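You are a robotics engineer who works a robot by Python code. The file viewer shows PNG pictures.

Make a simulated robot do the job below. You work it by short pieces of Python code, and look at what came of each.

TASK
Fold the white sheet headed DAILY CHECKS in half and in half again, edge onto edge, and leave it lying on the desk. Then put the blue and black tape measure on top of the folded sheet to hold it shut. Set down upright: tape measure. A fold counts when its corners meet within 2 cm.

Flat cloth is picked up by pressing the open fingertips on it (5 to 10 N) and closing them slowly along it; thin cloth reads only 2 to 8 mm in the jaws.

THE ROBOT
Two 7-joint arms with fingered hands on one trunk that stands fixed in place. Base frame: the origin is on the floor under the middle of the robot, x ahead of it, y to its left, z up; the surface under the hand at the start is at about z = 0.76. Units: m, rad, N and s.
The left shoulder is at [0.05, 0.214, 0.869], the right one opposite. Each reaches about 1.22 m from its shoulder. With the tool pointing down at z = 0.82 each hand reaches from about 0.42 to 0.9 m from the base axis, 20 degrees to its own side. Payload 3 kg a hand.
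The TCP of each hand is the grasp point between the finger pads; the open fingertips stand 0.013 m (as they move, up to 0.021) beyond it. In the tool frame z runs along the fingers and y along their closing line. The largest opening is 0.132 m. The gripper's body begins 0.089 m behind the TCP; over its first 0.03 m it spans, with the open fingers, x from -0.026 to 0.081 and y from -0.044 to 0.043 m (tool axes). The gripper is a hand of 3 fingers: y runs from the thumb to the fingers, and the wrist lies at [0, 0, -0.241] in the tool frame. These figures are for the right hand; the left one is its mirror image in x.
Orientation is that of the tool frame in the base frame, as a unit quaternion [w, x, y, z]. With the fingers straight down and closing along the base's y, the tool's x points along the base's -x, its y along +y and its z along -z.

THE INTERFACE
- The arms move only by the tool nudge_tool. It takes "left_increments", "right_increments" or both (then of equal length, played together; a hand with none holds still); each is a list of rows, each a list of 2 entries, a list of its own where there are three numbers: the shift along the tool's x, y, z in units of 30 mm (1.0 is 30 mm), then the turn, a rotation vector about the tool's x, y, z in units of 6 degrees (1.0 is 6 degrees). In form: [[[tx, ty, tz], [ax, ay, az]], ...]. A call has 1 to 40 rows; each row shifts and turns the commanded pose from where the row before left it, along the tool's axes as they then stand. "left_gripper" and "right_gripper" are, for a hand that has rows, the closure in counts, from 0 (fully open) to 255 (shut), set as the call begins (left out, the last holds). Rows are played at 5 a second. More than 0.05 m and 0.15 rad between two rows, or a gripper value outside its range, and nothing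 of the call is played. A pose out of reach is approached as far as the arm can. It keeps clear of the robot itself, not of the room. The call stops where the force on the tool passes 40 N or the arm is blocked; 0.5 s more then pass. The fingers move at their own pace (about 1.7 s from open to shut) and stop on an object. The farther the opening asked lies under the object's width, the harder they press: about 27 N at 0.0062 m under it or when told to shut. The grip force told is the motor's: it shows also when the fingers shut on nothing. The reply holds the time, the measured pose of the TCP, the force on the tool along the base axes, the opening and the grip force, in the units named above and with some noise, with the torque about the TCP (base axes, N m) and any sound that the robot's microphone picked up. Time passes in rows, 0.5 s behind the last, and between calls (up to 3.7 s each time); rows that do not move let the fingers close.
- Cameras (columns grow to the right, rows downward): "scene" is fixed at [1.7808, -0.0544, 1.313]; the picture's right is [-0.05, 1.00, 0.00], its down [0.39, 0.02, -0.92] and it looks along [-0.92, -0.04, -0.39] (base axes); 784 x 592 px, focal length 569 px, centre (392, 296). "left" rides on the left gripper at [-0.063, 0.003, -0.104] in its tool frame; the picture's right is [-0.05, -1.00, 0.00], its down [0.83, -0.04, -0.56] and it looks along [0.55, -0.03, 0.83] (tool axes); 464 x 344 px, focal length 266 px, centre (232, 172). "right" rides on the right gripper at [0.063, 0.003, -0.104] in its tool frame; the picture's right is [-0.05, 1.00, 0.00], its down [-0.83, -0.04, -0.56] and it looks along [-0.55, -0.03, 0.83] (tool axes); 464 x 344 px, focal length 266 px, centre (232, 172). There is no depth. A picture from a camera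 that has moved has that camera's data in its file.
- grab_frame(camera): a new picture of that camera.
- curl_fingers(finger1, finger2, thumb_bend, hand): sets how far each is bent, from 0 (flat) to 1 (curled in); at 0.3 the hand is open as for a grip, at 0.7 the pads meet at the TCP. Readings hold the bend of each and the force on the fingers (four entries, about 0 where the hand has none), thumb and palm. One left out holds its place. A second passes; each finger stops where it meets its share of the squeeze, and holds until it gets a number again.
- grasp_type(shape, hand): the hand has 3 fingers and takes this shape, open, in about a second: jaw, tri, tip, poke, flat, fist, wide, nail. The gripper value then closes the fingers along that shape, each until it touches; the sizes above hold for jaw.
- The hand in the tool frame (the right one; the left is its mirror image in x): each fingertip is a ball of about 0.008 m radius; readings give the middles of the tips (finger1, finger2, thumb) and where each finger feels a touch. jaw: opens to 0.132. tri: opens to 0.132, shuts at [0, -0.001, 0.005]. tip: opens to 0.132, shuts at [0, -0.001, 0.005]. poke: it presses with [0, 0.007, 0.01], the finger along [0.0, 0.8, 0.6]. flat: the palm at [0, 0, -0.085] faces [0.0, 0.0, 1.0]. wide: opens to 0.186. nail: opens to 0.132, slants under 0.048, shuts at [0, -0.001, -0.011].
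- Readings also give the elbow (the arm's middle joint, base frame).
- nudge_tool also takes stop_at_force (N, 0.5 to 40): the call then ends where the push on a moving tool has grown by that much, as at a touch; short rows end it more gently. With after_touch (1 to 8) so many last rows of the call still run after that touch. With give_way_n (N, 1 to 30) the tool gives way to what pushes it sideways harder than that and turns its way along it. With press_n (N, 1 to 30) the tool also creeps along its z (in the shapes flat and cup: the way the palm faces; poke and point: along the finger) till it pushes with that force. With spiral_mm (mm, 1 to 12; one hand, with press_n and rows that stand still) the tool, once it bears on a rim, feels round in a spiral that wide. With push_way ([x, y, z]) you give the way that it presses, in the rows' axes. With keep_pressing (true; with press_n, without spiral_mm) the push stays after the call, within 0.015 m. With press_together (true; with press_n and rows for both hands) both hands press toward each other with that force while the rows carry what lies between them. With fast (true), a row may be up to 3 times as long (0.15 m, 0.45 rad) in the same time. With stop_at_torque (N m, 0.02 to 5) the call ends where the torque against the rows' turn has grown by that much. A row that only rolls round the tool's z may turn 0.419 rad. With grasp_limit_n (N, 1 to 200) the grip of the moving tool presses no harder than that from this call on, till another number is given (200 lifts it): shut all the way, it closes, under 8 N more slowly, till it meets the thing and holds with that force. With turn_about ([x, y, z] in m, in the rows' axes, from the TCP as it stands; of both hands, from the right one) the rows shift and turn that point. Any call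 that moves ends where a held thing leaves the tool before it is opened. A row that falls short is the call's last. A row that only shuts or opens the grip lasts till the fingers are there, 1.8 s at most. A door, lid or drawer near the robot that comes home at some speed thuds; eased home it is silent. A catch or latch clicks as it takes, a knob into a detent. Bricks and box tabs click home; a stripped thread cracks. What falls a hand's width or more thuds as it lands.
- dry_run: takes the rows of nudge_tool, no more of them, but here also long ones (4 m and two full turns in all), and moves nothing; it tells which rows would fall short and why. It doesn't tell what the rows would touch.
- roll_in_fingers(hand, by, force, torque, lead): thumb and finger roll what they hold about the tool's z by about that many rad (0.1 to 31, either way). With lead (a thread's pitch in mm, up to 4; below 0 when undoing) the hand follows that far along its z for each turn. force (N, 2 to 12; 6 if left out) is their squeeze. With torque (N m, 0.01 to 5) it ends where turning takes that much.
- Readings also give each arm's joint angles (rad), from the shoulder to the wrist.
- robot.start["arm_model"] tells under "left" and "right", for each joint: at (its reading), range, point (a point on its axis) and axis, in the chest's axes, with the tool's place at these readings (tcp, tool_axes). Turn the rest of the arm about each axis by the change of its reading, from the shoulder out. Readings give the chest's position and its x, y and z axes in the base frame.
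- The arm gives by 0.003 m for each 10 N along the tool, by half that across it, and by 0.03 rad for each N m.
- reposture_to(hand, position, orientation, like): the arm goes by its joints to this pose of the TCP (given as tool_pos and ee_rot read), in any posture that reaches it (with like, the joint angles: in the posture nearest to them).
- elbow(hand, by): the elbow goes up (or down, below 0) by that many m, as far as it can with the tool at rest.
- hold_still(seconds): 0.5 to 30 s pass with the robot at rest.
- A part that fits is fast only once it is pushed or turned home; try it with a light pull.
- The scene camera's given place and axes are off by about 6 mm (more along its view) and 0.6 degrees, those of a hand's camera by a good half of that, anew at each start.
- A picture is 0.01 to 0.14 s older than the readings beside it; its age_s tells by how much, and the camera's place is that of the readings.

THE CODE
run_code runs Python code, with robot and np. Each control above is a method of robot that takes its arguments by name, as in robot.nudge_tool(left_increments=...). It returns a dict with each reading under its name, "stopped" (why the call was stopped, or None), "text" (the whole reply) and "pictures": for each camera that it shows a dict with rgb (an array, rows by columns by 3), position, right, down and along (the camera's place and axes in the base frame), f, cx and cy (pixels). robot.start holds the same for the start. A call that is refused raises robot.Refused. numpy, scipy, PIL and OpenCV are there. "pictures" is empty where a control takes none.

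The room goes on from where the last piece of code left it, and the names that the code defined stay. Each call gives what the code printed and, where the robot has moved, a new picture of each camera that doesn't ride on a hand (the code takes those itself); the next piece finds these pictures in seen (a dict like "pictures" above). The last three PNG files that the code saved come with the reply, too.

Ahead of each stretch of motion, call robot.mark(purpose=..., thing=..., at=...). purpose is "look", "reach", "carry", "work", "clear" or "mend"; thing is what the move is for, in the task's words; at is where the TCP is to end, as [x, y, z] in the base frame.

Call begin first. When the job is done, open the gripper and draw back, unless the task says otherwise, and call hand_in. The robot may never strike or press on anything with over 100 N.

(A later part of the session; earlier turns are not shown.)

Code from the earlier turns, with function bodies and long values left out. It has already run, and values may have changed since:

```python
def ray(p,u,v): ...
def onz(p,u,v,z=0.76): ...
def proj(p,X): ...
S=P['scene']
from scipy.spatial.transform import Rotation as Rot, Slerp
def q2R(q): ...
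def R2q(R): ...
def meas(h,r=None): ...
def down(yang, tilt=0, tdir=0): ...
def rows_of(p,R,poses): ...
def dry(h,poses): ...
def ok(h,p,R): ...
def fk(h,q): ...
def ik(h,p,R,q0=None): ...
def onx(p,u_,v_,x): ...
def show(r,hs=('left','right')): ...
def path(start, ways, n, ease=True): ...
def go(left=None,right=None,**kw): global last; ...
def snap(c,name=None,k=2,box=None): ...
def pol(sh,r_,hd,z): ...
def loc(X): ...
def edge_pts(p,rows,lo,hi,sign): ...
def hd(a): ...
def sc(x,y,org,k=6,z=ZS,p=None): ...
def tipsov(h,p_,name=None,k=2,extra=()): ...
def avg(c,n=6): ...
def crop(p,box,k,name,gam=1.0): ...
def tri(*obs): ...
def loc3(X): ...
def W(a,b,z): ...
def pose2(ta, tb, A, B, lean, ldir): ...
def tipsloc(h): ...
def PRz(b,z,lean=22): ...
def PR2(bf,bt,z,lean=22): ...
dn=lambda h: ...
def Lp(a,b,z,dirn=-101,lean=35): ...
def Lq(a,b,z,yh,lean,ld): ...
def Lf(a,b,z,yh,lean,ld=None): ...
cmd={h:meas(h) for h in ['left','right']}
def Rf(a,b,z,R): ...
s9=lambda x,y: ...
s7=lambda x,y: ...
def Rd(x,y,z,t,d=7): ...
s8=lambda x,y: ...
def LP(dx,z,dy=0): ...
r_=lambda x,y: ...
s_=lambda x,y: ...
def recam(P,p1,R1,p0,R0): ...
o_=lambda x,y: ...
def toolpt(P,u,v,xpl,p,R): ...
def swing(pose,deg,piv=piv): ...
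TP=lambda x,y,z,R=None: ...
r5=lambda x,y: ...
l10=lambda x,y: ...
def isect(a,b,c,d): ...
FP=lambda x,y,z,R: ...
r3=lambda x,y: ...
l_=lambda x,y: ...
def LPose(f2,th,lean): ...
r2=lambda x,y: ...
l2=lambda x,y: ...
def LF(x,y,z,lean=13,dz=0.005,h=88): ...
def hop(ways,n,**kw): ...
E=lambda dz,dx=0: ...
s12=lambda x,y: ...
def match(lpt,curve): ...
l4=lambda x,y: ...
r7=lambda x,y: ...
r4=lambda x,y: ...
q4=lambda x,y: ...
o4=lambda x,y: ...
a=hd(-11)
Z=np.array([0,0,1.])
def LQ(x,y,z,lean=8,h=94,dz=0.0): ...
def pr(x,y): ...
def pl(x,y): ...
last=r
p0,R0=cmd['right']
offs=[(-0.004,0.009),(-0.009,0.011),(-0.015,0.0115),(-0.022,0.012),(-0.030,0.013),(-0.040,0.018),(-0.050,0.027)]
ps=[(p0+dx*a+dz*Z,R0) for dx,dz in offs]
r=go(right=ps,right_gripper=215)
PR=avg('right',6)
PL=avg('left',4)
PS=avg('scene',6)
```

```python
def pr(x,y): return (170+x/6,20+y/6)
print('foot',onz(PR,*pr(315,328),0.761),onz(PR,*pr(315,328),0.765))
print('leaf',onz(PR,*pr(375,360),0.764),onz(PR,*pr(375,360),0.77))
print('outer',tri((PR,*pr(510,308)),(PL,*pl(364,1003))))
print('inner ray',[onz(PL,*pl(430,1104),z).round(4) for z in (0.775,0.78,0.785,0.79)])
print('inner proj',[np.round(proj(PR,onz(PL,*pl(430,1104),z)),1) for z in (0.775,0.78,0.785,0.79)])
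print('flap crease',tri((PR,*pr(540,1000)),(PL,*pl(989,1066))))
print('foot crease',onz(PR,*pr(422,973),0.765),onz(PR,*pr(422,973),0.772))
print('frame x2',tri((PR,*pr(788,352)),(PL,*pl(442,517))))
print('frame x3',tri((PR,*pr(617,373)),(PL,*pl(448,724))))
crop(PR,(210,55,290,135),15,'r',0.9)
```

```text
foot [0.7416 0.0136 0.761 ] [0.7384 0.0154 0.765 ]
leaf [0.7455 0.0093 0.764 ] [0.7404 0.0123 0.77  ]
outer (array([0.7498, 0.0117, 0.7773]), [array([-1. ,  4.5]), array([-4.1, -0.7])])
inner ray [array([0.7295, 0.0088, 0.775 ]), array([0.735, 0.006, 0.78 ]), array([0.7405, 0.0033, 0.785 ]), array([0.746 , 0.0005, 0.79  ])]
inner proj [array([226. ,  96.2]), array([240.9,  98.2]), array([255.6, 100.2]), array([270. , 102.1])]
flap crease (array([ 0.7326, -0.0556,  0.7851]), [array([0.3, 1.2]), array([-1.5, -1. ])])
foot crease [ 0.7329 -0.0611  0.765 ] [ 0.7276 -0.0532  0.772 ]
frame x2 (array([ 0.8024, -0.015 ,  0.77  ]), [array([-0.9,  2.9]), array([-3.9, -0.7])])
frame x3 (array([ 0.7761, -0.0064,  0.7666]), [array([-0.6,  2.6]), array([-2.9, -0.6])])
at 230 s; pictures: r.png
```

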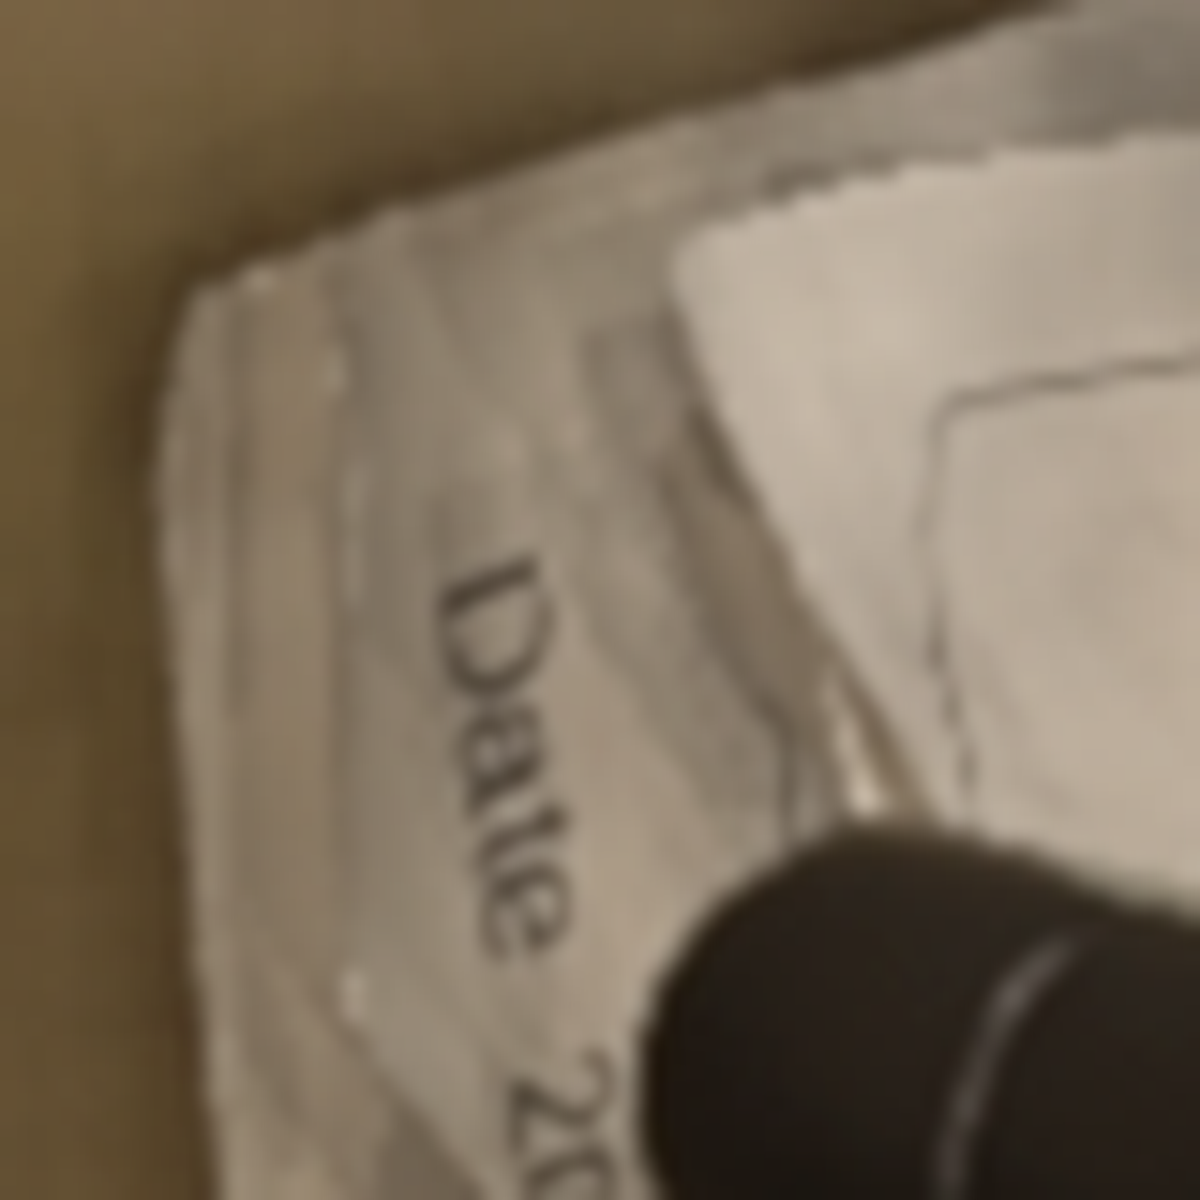

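```python
cmd['right']=meas('right')
Rg=down(-122,50,-32); print(np.round(Rg,3))
G=np.array([0.537,-0.115,0.79])
V=G-0.085*Rg[:,2]+np.array([0,0,0.008])
R0=cmd['right'][1]
sl=Slerp([0,1],Rot.from_matrix([R0,Rg]))
ways=[(np.array([0.665,-0.008,0.848]),sl(0.25).as_matrix()),(np.array([0.575,-0.035,0.88]),sl(0.65).as_matrix()),(V,Rg)]
ps=path(cmd['right'],ways,17)
print(V)
t=dry('right',ps); print(t)
t=dry('right',ps+[(G,Rg)]); print(t)
Rp_=down(-100,50,-10)
t=dry('right',ps+[(G,Rg),(G+np.array([0,0,0.04]),Rg),(np.array([0.753,-0.025,0.82]),Rp_),(np.array([0.753,-0.025,0.793]),Rp_)]); print(t)
```

```text
[[ 0.545 -0.53   0.65 ]
 [-0.341 -0.848 -0.406]
 [ 0.766  0.    -0.643]]
[ 0.4818 -0.0805  0.8526]
right hand would fall short: row 16 (row 16: joint 4 at its end (1 is at the shoulder); short by 0.004 m and 0.017 rad; no clear posture reaches the last pose from here; it does with the tool turned by [-0.192, -0.087, -0.14] rad about the base axes)
right fingertips at the last pose, as now bent (base frame): [[0.484, -0.101, 0.858], [0.471, -0.093, 0.839], [0.497, -0.064, 0.849]]
right hand would fall short: row 16, 17, 18 (row 16: joint 4 at its end (1 is at the shoulder); short by 0.004 m and 0.017 rad; another posture of the arm reaches the last pose)
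right fingertips at the last pose, as now bent (base frame): [[0.539, -0.135, 0.795], [0.526, -0.127, 0.777], [0.552, -0.099, 0.787]]
right hand would fall short: row 16, 17, 18, 20 (row 16: joint 4 at its end (1 is at the shoulder); short by 0.004 m and 0.017 rad; another posture of the arm reaches the last pose)
right fingertips at the last pose, as now bent (base frame): [[0.763, -0.044, 0.798], [0.748, -0.041, 0.78], [0.761, -0.005, 0.79]]
at 230 s; pictures: scene
```

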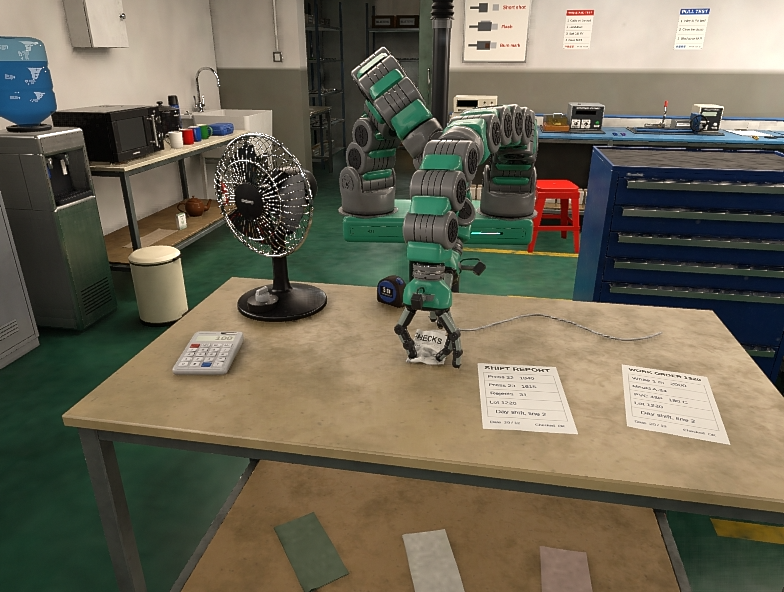

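```python
AMr=robot.start['arm_model']['right']
print(AMr if len(str(AMr))<1500 else str(AMr)[:1500])
for yh in (-122,58):
  for tl in (46,42,38,34):
    Rg=down(yh,tl,-32); Rp_=down(yh+22,tl,-10)
    V=G+np.array([-0.012,0.008,0.075])
    sl=Slerp([0,1],Rot.from_matrix([R0,Rg]))
    ways=[(np.array([0.67,-0.01,0.85]),sl(0.25).as_matrix()),(np.array([0.60,-0.05,0.885]),sl(0.65).as_matrix()),(V,Rg)]
    ps=path(cmd['right'],ways,17)
    t=dry('right',ps+[(G+[0,0,0.03],Rg),(G,Rg),(G+np.array([0,0,0.03]),Rg),(np.array([0.70,-0.03,0.82]),Rp_),(np.array([0.753,-0.025,0.815]),Rp_),(np.array([0.753,-0.025,0.793]),Rp_)])
    print(yh,tl,t.split('\n')[0][:330])
```

```text
{'at': [0.38345, 0.34837, -0.03142, 0.10943, 0.03194, 0.55275, -1.77413], 'range': [[-2.46091, 2.46091], [-0.41888, 0.64577], [-0.62832, 0.62832], [-0.29671, 0.64577], [-2.86234, 2.86234], [-0.68068, 0.68068], [-3.00197, 3.00197]], 'point': [[0.05, -0.2137, -0.085], [0.1191, -0.2416, 0.1293], [0.2415, -0.2884, 0.2054], [0.5088, -0.3762, 0.3115], [0.5803, -0.4004, 0.3181], [0.7439, -0.4557, 0.2253], [0.7439, -0.4557, 0.1653]], 'axis': [[0.0, 0.0, -1.0], [1.1223, 2.7822, 0.0], [0.931, -0.3756, -1.7298], [1.2921, 3.7835, -0.126], [0.9436, -0.3194, 0.087], [0.9616, 2.8417, 0.0011], [-0.0001, 0.0004, -1.0]], 'slides': [False, False, False, False, False, False, False], 'tcp': [0.7439, -0.4556, -0.0161], 'tool_axes': [[-0.9924, 0.1227, 0.0002], [0.1227, 0.9924, 0.0004], [-0.0001, 0.0004, -1.0]]}
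-122 46 right hand would fall short: row 5, 6, 7, 8, 9, 22 (row 5: the arm would meet the other arm; short by 0.013 m and 0.122 rad; another posture of the arm reaches the last pose)
-122 42 right hand would fall short: row 4, 5, 6, 7, 8, 9, 10, 11, 12, 13, 22 (row 4: the arm would meet the other arm; short by 0.005 m and 0.035 rad; another posture of the arm reaches the last pose)
-122 38 right hand would fall short: row 4, 5, 6, 7, 8, 9, 10, 11, 12, 13, 14, 15, 16, 17, 21, 22, 23 (row 4: the arm would meet the other arm; short by 0.006 m and 0.052 rad; no clear posture reaches the last pose from here; it does with the tool turned by [0.209, -0.035, 0.157] rad about the base axes)
-122 34 right hand would fall short: row 4, 5, 6, 7, 8, 9, 10, 11, 12, 13, 14, 15, 16, 17, 21, 22, 23 (row 4: the arm would meet the other arm; short by 0.013 m and 0.105 rad; no clear posture reaches the last pose from here; it does with the tool turned by [0.209, -0.035, 0.14] rad about the base axes)
58 46 right hand would fall short: row 4, 5, 6, 7, 8, 9, 10, 11, 12, 13, 14, 15, 16, 17, 18, 22 (row 4: the arm would meet the other arm; short by 0.012 m and 0.07 rad; no clear posture reaches the last pose from here; it does with the tool turned by [0.157, 0.157, 0.14] rad about the base axes)
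58 42 right hand would fall short: row 4, 5, 6, 7, 8, 9, 10, 11, 12, 13, 14, 15, 16, 17, 18, 21 (row 4: the arm would meet the other arm; short by 0.014 m and 0.07 rad; no clear posture reaches the last pose from here; it does with the tool turned by [0.175, 0.157, 0.122] rad about the base axes)
58 38 right hand would fall short: row 3, 4, 5, 6, 7, 8, 9, 10, 11, 12, 21, 22, 23 (row 3: the arm would meet the other arm; short by 0.004 m and 0.017 rad; no clear posture reaches the last pose from here; it does with the tool turned by [0.175, 0.157, 0.122] rad about the base axes)
58 34 right hand would fall short: row 3, 4, 5, 6, 7, 8, 9, 10, 11, 21, 22, 23 (row 3: the arm would meet the other arm; short by 0.003 m and 0.017 rad; no clear posture reaches the last pose from here; it does with the tool turned by [0.209, -0.035, 0.14] rad about the base axes)
at 230 s; pictures: scene
```

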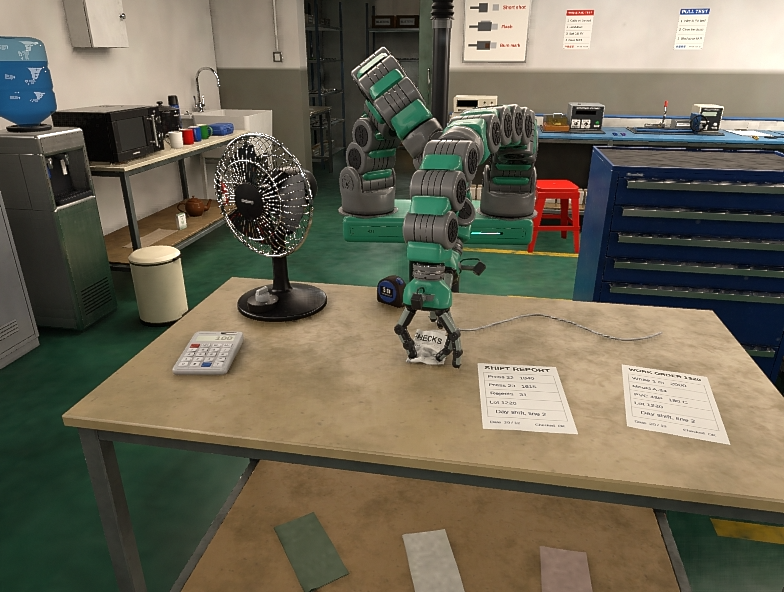

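```python
def brief(t): 
    s=t.split('\n')[0]
    return 'ok' if 'short' not in s else s[28:200]
for tl in (46,47,48):
    Rg=down(-122,tl,-32)
    V=G+np.array([-0.022,0.014,0.06])
    ways=[(np.array([0.665,-0.012,0.825]),down(-32,50,-10)),(np.array([0.60,-0.035,0.858]),down(-72,53,-20)),(np.array([0.545,-0.07,0.868]),down(-105,50,-28)),(V,Rg)]
    ps=path(cmd['right'],ways,18)
    print(tl,brief(dry('right',ps+[(G+[-0.008,0.005,0.03],Rg),(G,Rg),(G+np.array([0,0,0.03]),Rg)])))
for w_ in ways: print(np.round(w_[1],2).tolist())
base=[(np.array([0.66,-0.02,0.82]),down(-60,55,-10)),(np.array([0.66,-0.02,0.82]),down(-100,55,-10))]
for tl in (46,48,52,56):
    for x_,z_ in ((0.745,0.82),(0.753,0.82),(0.76,0.82),(0.753,0.805),(0.76,0.805),(0.753,0.793),(0.76,0.793)):
        print(tl,x_,z_,brief(dry('right',base+[(np.array([x_,-0.025,z_]),down(-100,tl,-10))]))[:100])
```

```text
46 ok
47 ok
48 ok
[[0.4, 0.52, 0.75], [0.87, -0.47, -0.13], [0.29, 0.71, -0.64]]
[[0.66, 0.08, 0.75], [0.42, -0.87, -0.27], [0.63, 0.49, -0.6]]
[[0.66, -0.33, 0.68], [-0.1, -0.93, -0.36], [0.75, 0.17, -0.64]]
[[0.57, -0.53, 0.63], [-0.35, -0.85, -0.39], [0.74, 0.0, -0.67]]
46 0.745 0.82 ok
46 0.753 0.82 ok
46 0.76 0.82 ok
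46 0.753 0.805 ok
46 0.76 0.805 ok
46 0.753 0.793 ok
46 0.76 0.793 ok
48 0.745 0.82 ok
48 0.753 0.82 ok
48 0.76 0.82 ok
48 0.753 0.805 ok
48 0.76 0.805 ok
48 0.753 0.793 ok
48 0.76 0.793 ok
52 0.745 0.82 ok
52 0.753 0.82 ok
52 0.76 0.82 ok
52 0.753 0.805 ok
52 0.76 0.805 ok
52 0.753 0.793 ok
52 0.76 0.793 ok
56 0.745 0.82 ok
56 0.753 0.82 ok
56 0.76 0.82 ok
56 0.753 0.805 ok
56 0.76 0.805 ok
56 0.753 0.793 ok
56 0.76 0.793 ok
at 230 s; pictures: scene
```

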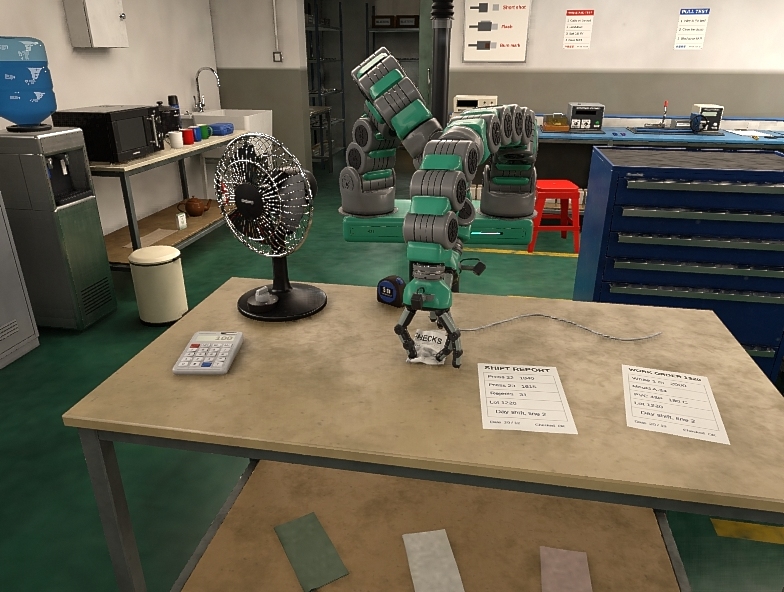

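```python
Rg=down(-122,47,-32); V=G+np.array([-0.022,0.014,0.062])
ways=[(np.array([0.665,-0.012,0.835]),down(-32,51,-10)),(np.array([0.60,-0.035,0.86]),down(-72,53,-20)),(np.array([0.545,-0.07,0.868]),down(-105,50,-28)),(V,Rg)]
ps=path(cmd['right'],ways,16)
b=brief(dry('right',ps+[(G+[-0.008,0.005,0.03],Rg),(G,Rg)])); print(b)
if b=='ok':
    robot.mark(purpose='reach',thing='blue and black tape measure',at=G.round(3).tolist())
    r=go(right=ps,right_gripper=55)
    show(r,['left'])
    PR=avg('right',6); PS=avg('scene',4)
    crop(PR,(0,0,464,344),3,'r',0.8)
    crop(PS,(350,230,450,330),10,'s',0.8)
```

```text
ok
t 233.3 stopped None
right pos [0.5145, -0.1009, 0.8512] F [-0.1, 0.0, 0.5] T [-0.01, -0.01, -0.01] w 0.1008 g 0.1 ff [0.0, 0.0, 0.0, 0.1, 0.0, 0.1]
  tips [[0.4932, -0.1572, 0.8564], [0.4791, -0.1496, 0.8388], [0.5489, -0.0521, 0.8487]] bend [0.39, 0.39, 0.4]
t 233.3 stopped None
left pos [0.8149, -0.0372, 0.7755] F [-2.4, 1.8, 13.4] T [-0.1, 0.16, 0.0] w 0.0766 g 5.2 ff [0.0, 2.8, 0.1, 0.0, 8.2, 0.1]
  tips [[0.849, 0.0209, 0.7753], [0.8135, -0.0089, 0.7694], [0.8072, -0.0611, 0.7709]] bend [0.35, 0.59, 0.59]
at 233 s; pictures: scene, r.png, s.png
```

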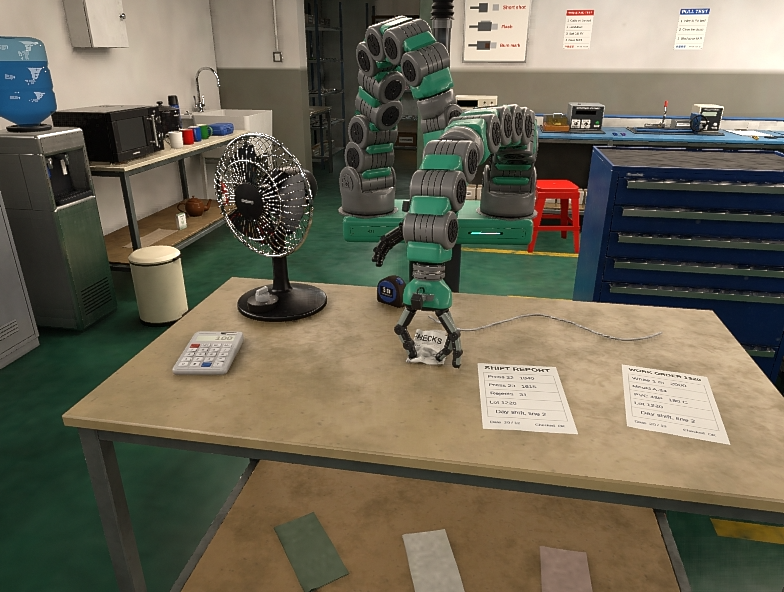

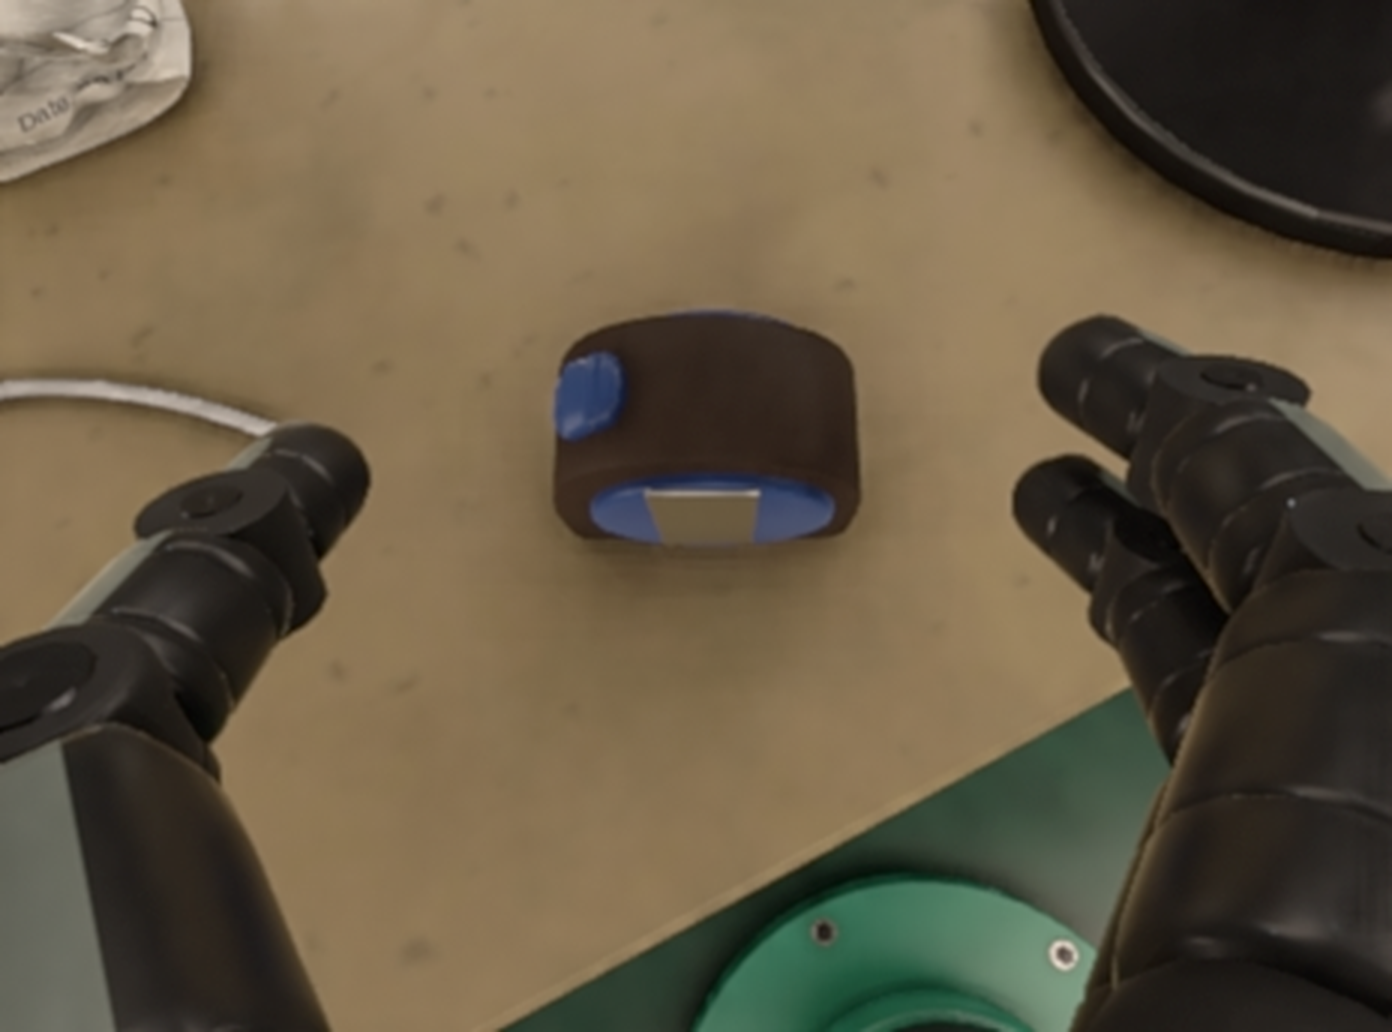

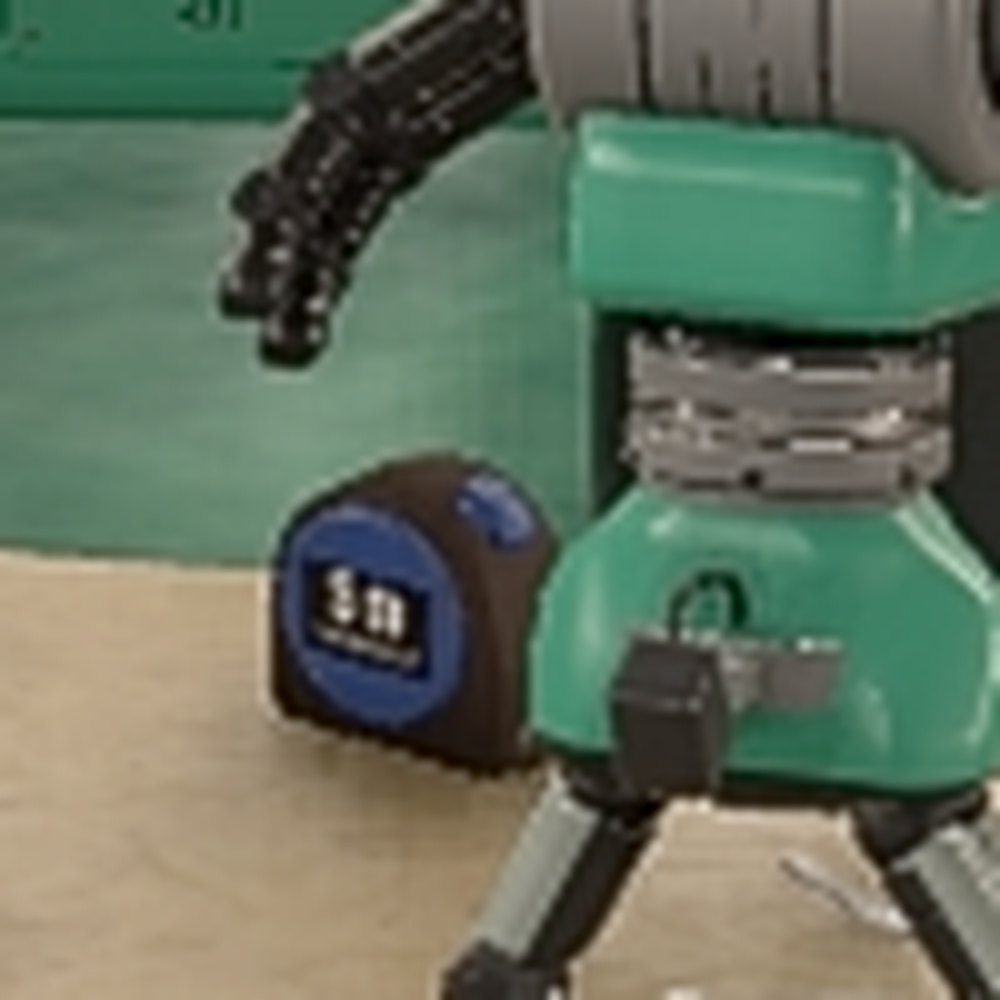

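```python
print(PR['position'])
u=hd(-32); v=hd(58)
def uv(p): return (round(float((p-G)[:2]@u[:2]),4),round(float((p-G)[:2]@v[:2]),4),round(float(p[2]),4))
for nm,px,zs in [('bot L',(578,538),[0.761,0.764]),('bot R',(838,535),[0.761,0.764]),('top far',(712,317),[0.82,0.825,0.83]),('top near',(712,468),[0.82,0.825,0.83]),('end L',(554,495),[0.79,0.795]),('end R',(861,490),[0.79,0.795]),('end R far',(853,370),[0.795,0.80]),('clip L',(646,492),[0.81,0.815]),('clip R',(760,493),[0.81,0.815])]:
    print(nm,[uv(onz(PR,px[0]/3,px[1]/3,z)) for z in zs])
print(tri((PR,592/3,393/3),(S,365+553/16,260+337/16)))
crop(PR,(175,95,300,195),10,'r',0.55)
```

```text
[ 0.4847 -0.0858  0.9673]
bot L [(-0.0137, 0.0355, 0.761), (-0.0144, 0.0349, 0.764)]
bot R [(-0.0163, -0.0333, 0.761), (-0.0169, -0.0328, 0.764)]
top far [(0.0175, -0.003, 0.82), (0.0149, -0.003, 0.825), (0.0123, -0.003, 0.83)]
top near [(-0.0144, -0.0016, 0.82), (-0.0159, -0.0016, 0.825), (-0.0175, -0.0017, 0.83)]
end L [(-0.0097, 0.0356, 0.79), (-0.0111, 0.0346, 0.795)]
end R [(-0.0121, -0.0351, 0.79), (-0.0135, -0.0342, 0.795)]
end R far [(0.0152, -0.0349, 0.795), (0.0131, -0.034, 0.8)]
clip L [(-0.0157, 0.0123, 0.81), (-0.0171, 0.0118, 0.815)]
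clip R [(-0.0171, -0.011, 0.81), (-0.0185, -0.0108, 0.815)]
(array([ 0.5493, -0.0973,  0.8227]), [array([-0.6,  0.4]), array([-0.2, -0.1])])
at 233 s; pictures: r.png
```

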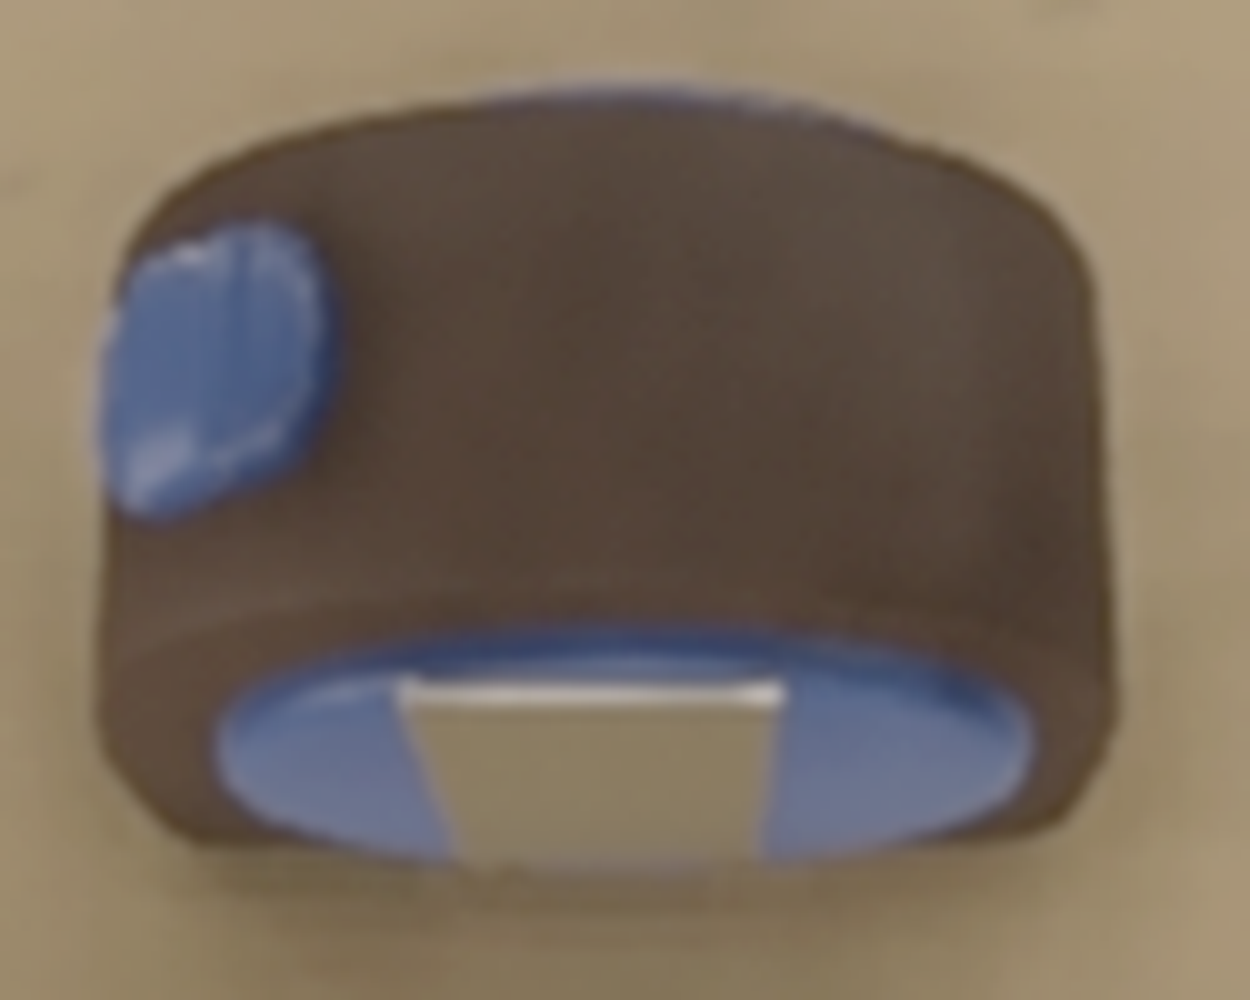

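```python
Rg=down(-124,47,-34)
TC=np.array([G[0],G[1],0.786])-0.0005*u+0.0005*v
G1=TC-0.005*Rg[:,2]
cmd['right']=meas('right')
ps=path(cmd['right'],[(G1+np.array([-0.007,0.005,0.026]),Rg),(G1,Rg)],6)
b=brief(dry('right',ps)); print(b,G1)
if b=='ok':
    r=go(right=ps,right_gripper=75)
    r=go(right=[cmd['right']]*1,right_gripper=255,grasp_limit_n=20)
    print(r['right_fingertips'],r.get('right_touch'))
    PR=avg('right',6); PS=avg('scene',4)
    crop(PR,(0,0,464,344),3,'r',0.8)
    crop(PS,(350,230,450,330),10,'s',0.8)
```

```text
ok [ 0.5338 -0.1123  0.7894]
t 234.9 stopped None
right pos [0.5347, -0.111, 0.7885] F [0.0, 0.3, -0.3] T [0.02, 0.02, -0.02] w 0.0941 g 0.0 ff [0.0, 0.0, 0.1, 0.0, 0.0, 0.0]
  tips [[0.5151, -0.1633, 0.794], [0.5001, -0.1546, 0.7769], [0.5677, -0.0668, 0.7853]] bend [0.42, 0.41, 0.42]
t 236.9 stopped None
right pos [0.5348, -0.1113, 0.7888] F [0.8, -0.4, 0.1] T [0.0, 0.03, 0.0] w 0.0652 g 19.7 ff [10.2, 8.9, 0.1, 0.1, 18.6, 0.1]
  tips [[0.522, -0.1513, 0.7942], [0.5088, -0.1432, 0.7765], [0.5598, -0.0771, 0.7864]] bend [0.51, 0.5, 0.5]
[[0.0116, 0.0404, 0.0048], [-0.0119, 0.0409, 0.0057], [-0.0003, -0.0423, 0.0029]] [[0.0115, 0.0357, 0.0055], [-0.0111, 0.0358, 0.0057], [-0.0006, -0.0359, 0.0043]]
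at 237 s; pictures: scene, r.png, s.png
```

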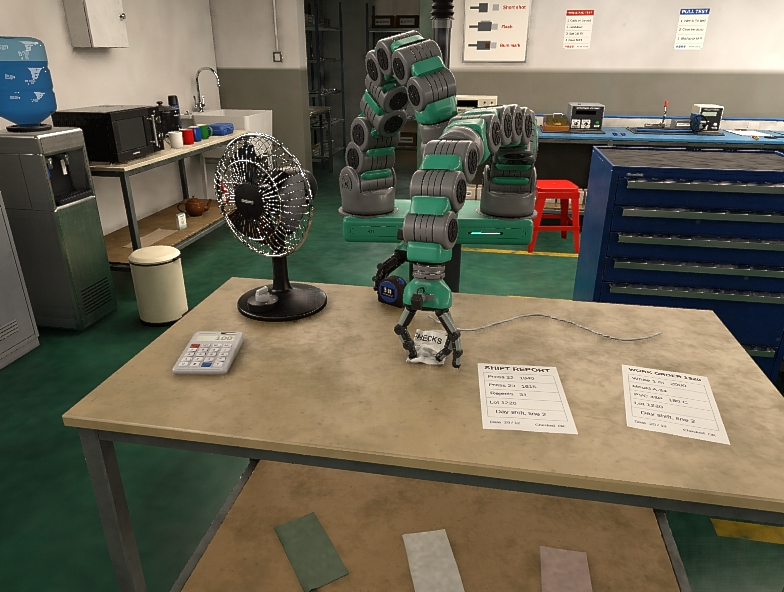

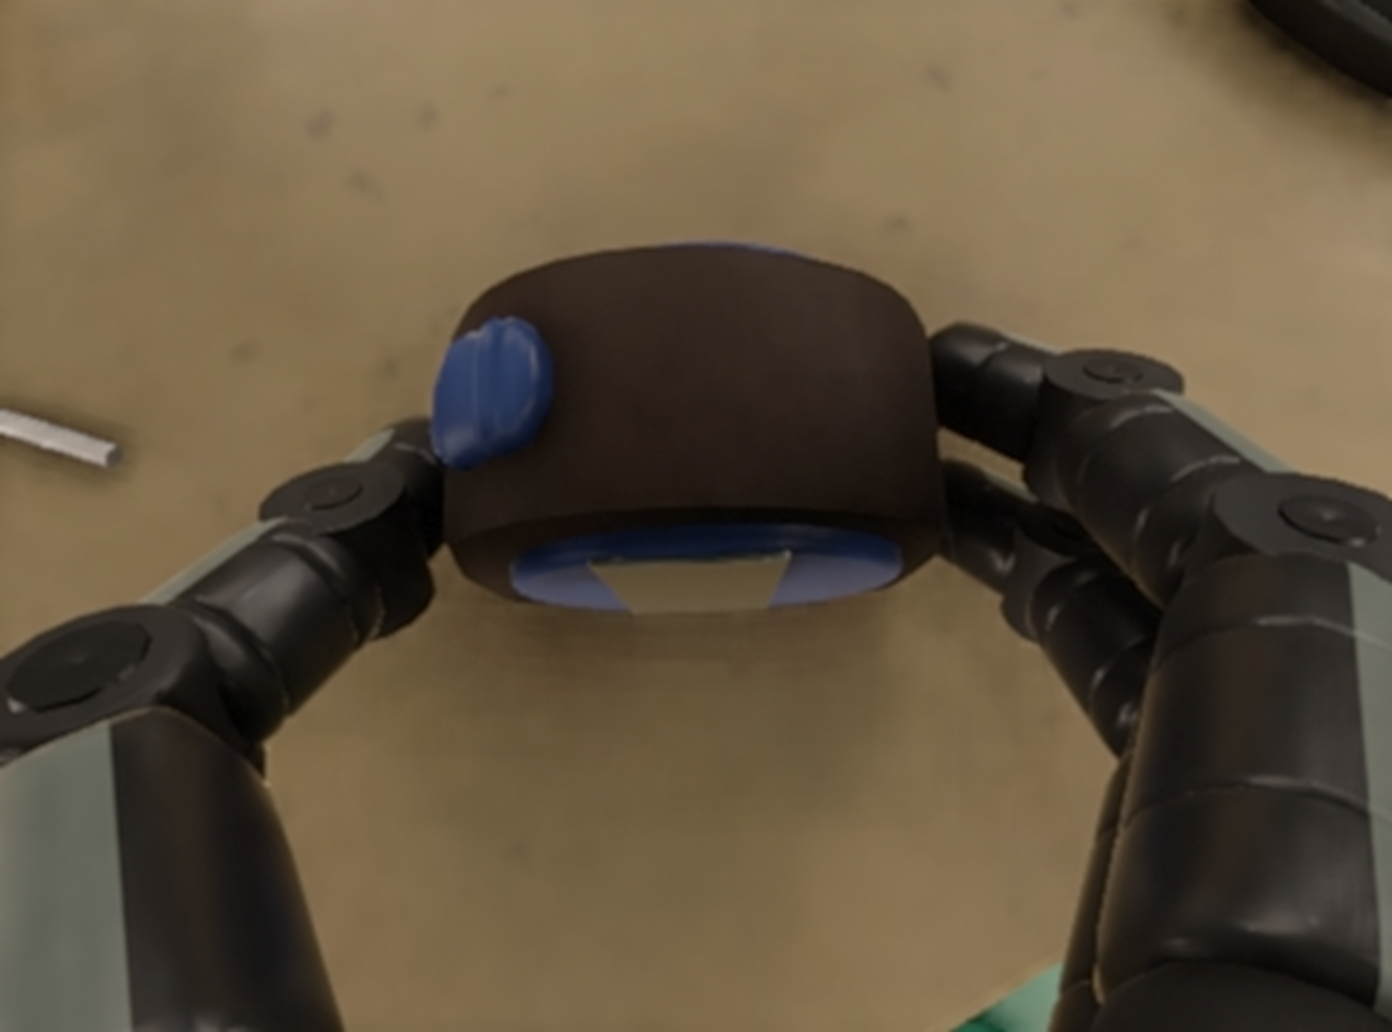

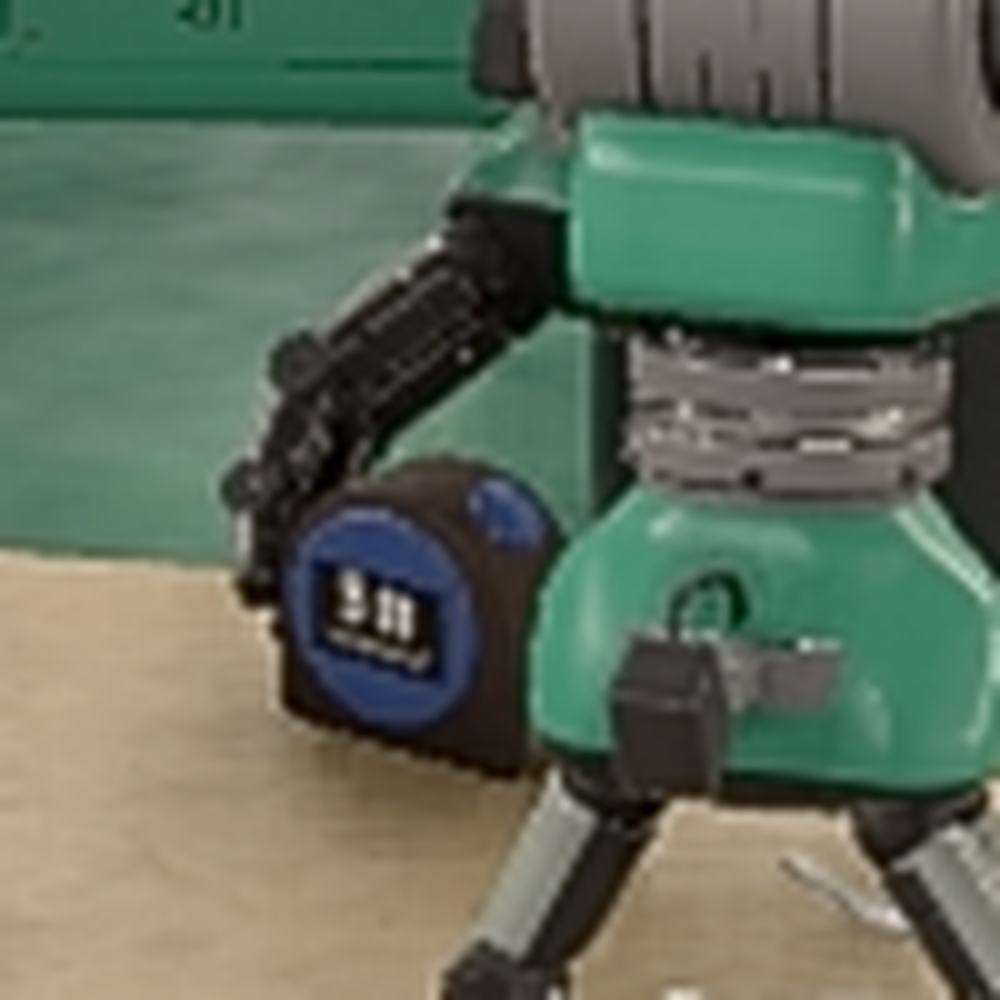

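```python
gp,gR=meas('right'); Bc=np.array([0.538,-0.1125,0.760]); Bt=gR.T@(Bc-gp); print(Bt)
PG=PR
def TB(x,y,z,head,pitch=0):
    Rz=Rot.from_euler('z',head-56,degrees=True).as_matrix()
    Rq=Rot.from_rotvec(np.radians(pitch)*hd(head)).as_matrix()
    R_=Rq@Rz@gR
    return (np.array([x,y,z])-R_@Bt,R_)
cmd['right']=(gp,gR)
ways=[TB(0.542,-0.110,0.783,56),TB(0.605,-0.068,0.80,66),TB(0.695,-0.019,0.797,80)]
ps=path(cmd['right'],ways,13)
rest=[TB(0.73,-0.022,0.795,80),TB(0.757,-0.025,0.790,80),TB(0.755,-0.025,0.775,80),TB(0.752,-0.024,0.762,80)]
print(brief(dry('right',ps))); print(dry('right',ps+rest))
```

```text
[-0.0187 -0.0009  0.0222]
ok
right hand would fall short: row 15 (row 15: the arm would meet the other arm; short by 0.017 m and 0.0 rad; another posture of the arm reaches the last pose)
right fingertips at the last pose, as now bent (base frame): [[0.754, -0.066, 0.797], [0.738, -0.064, 0.779], [0.759, 0.016, 0.788]]
at 237 s; pictures: scene
```

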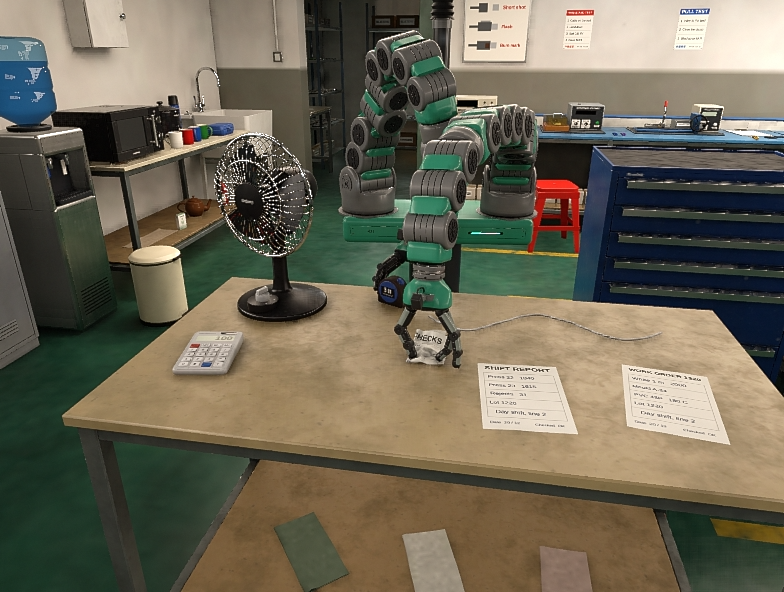

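```python
robot.mark(purpose='carry',thing='blue and black tape measure',at=TB(0.752,-0.024,0.762,80)[0].round(3).tolist())
r=go(right=ps)
show(r,['left'])
PR=avg('right',6); PL=avg('left',4); PS=avg('scene',4)
crop(PR,(0,0,464,344),3,'r',0.9)
crop(PL,(110,90,370,344),5,'l',1.0)
crop(PS,(380,260,490,380),9,'s',0.9)
```

```text
t 239.9 stopped None
right pos [0.6922, -0.0191, 0.8261] F [0.2, -0.6, -2.5] T [-0.03, 0.02, 0.0] w 0.0651 g 20.3 ff [10.5, 9.3, 0.1, 0.0, 20.1, 0.1]
  tips [[0.6968, -0.0608, 0.8315], [0.6815, -0.0588, 0.8137], [0.7011, 0.0223, 0.8237]] bend [0.51, 0.5, 0.5]
t 239.9 stopped None
left pos [0.8151, -0.0373, 0.7755] F [-1.7, 0.5, 13.4] T [-0.11, 0.12, -0.04] w 0.0766 g 5.5 ff [0.0, 2.9, 0.0, 0.0, 7.9, 0.0]
  tips [[0.849, 0.0208, 0.7753], [0.8136, -0.009, 0.7694], [0.8075, -0.0612, 0.7709]] bend [0.35, 0.6, 0.59]
at 240 s; pictures: scene, r.png, l.png, s.png
```

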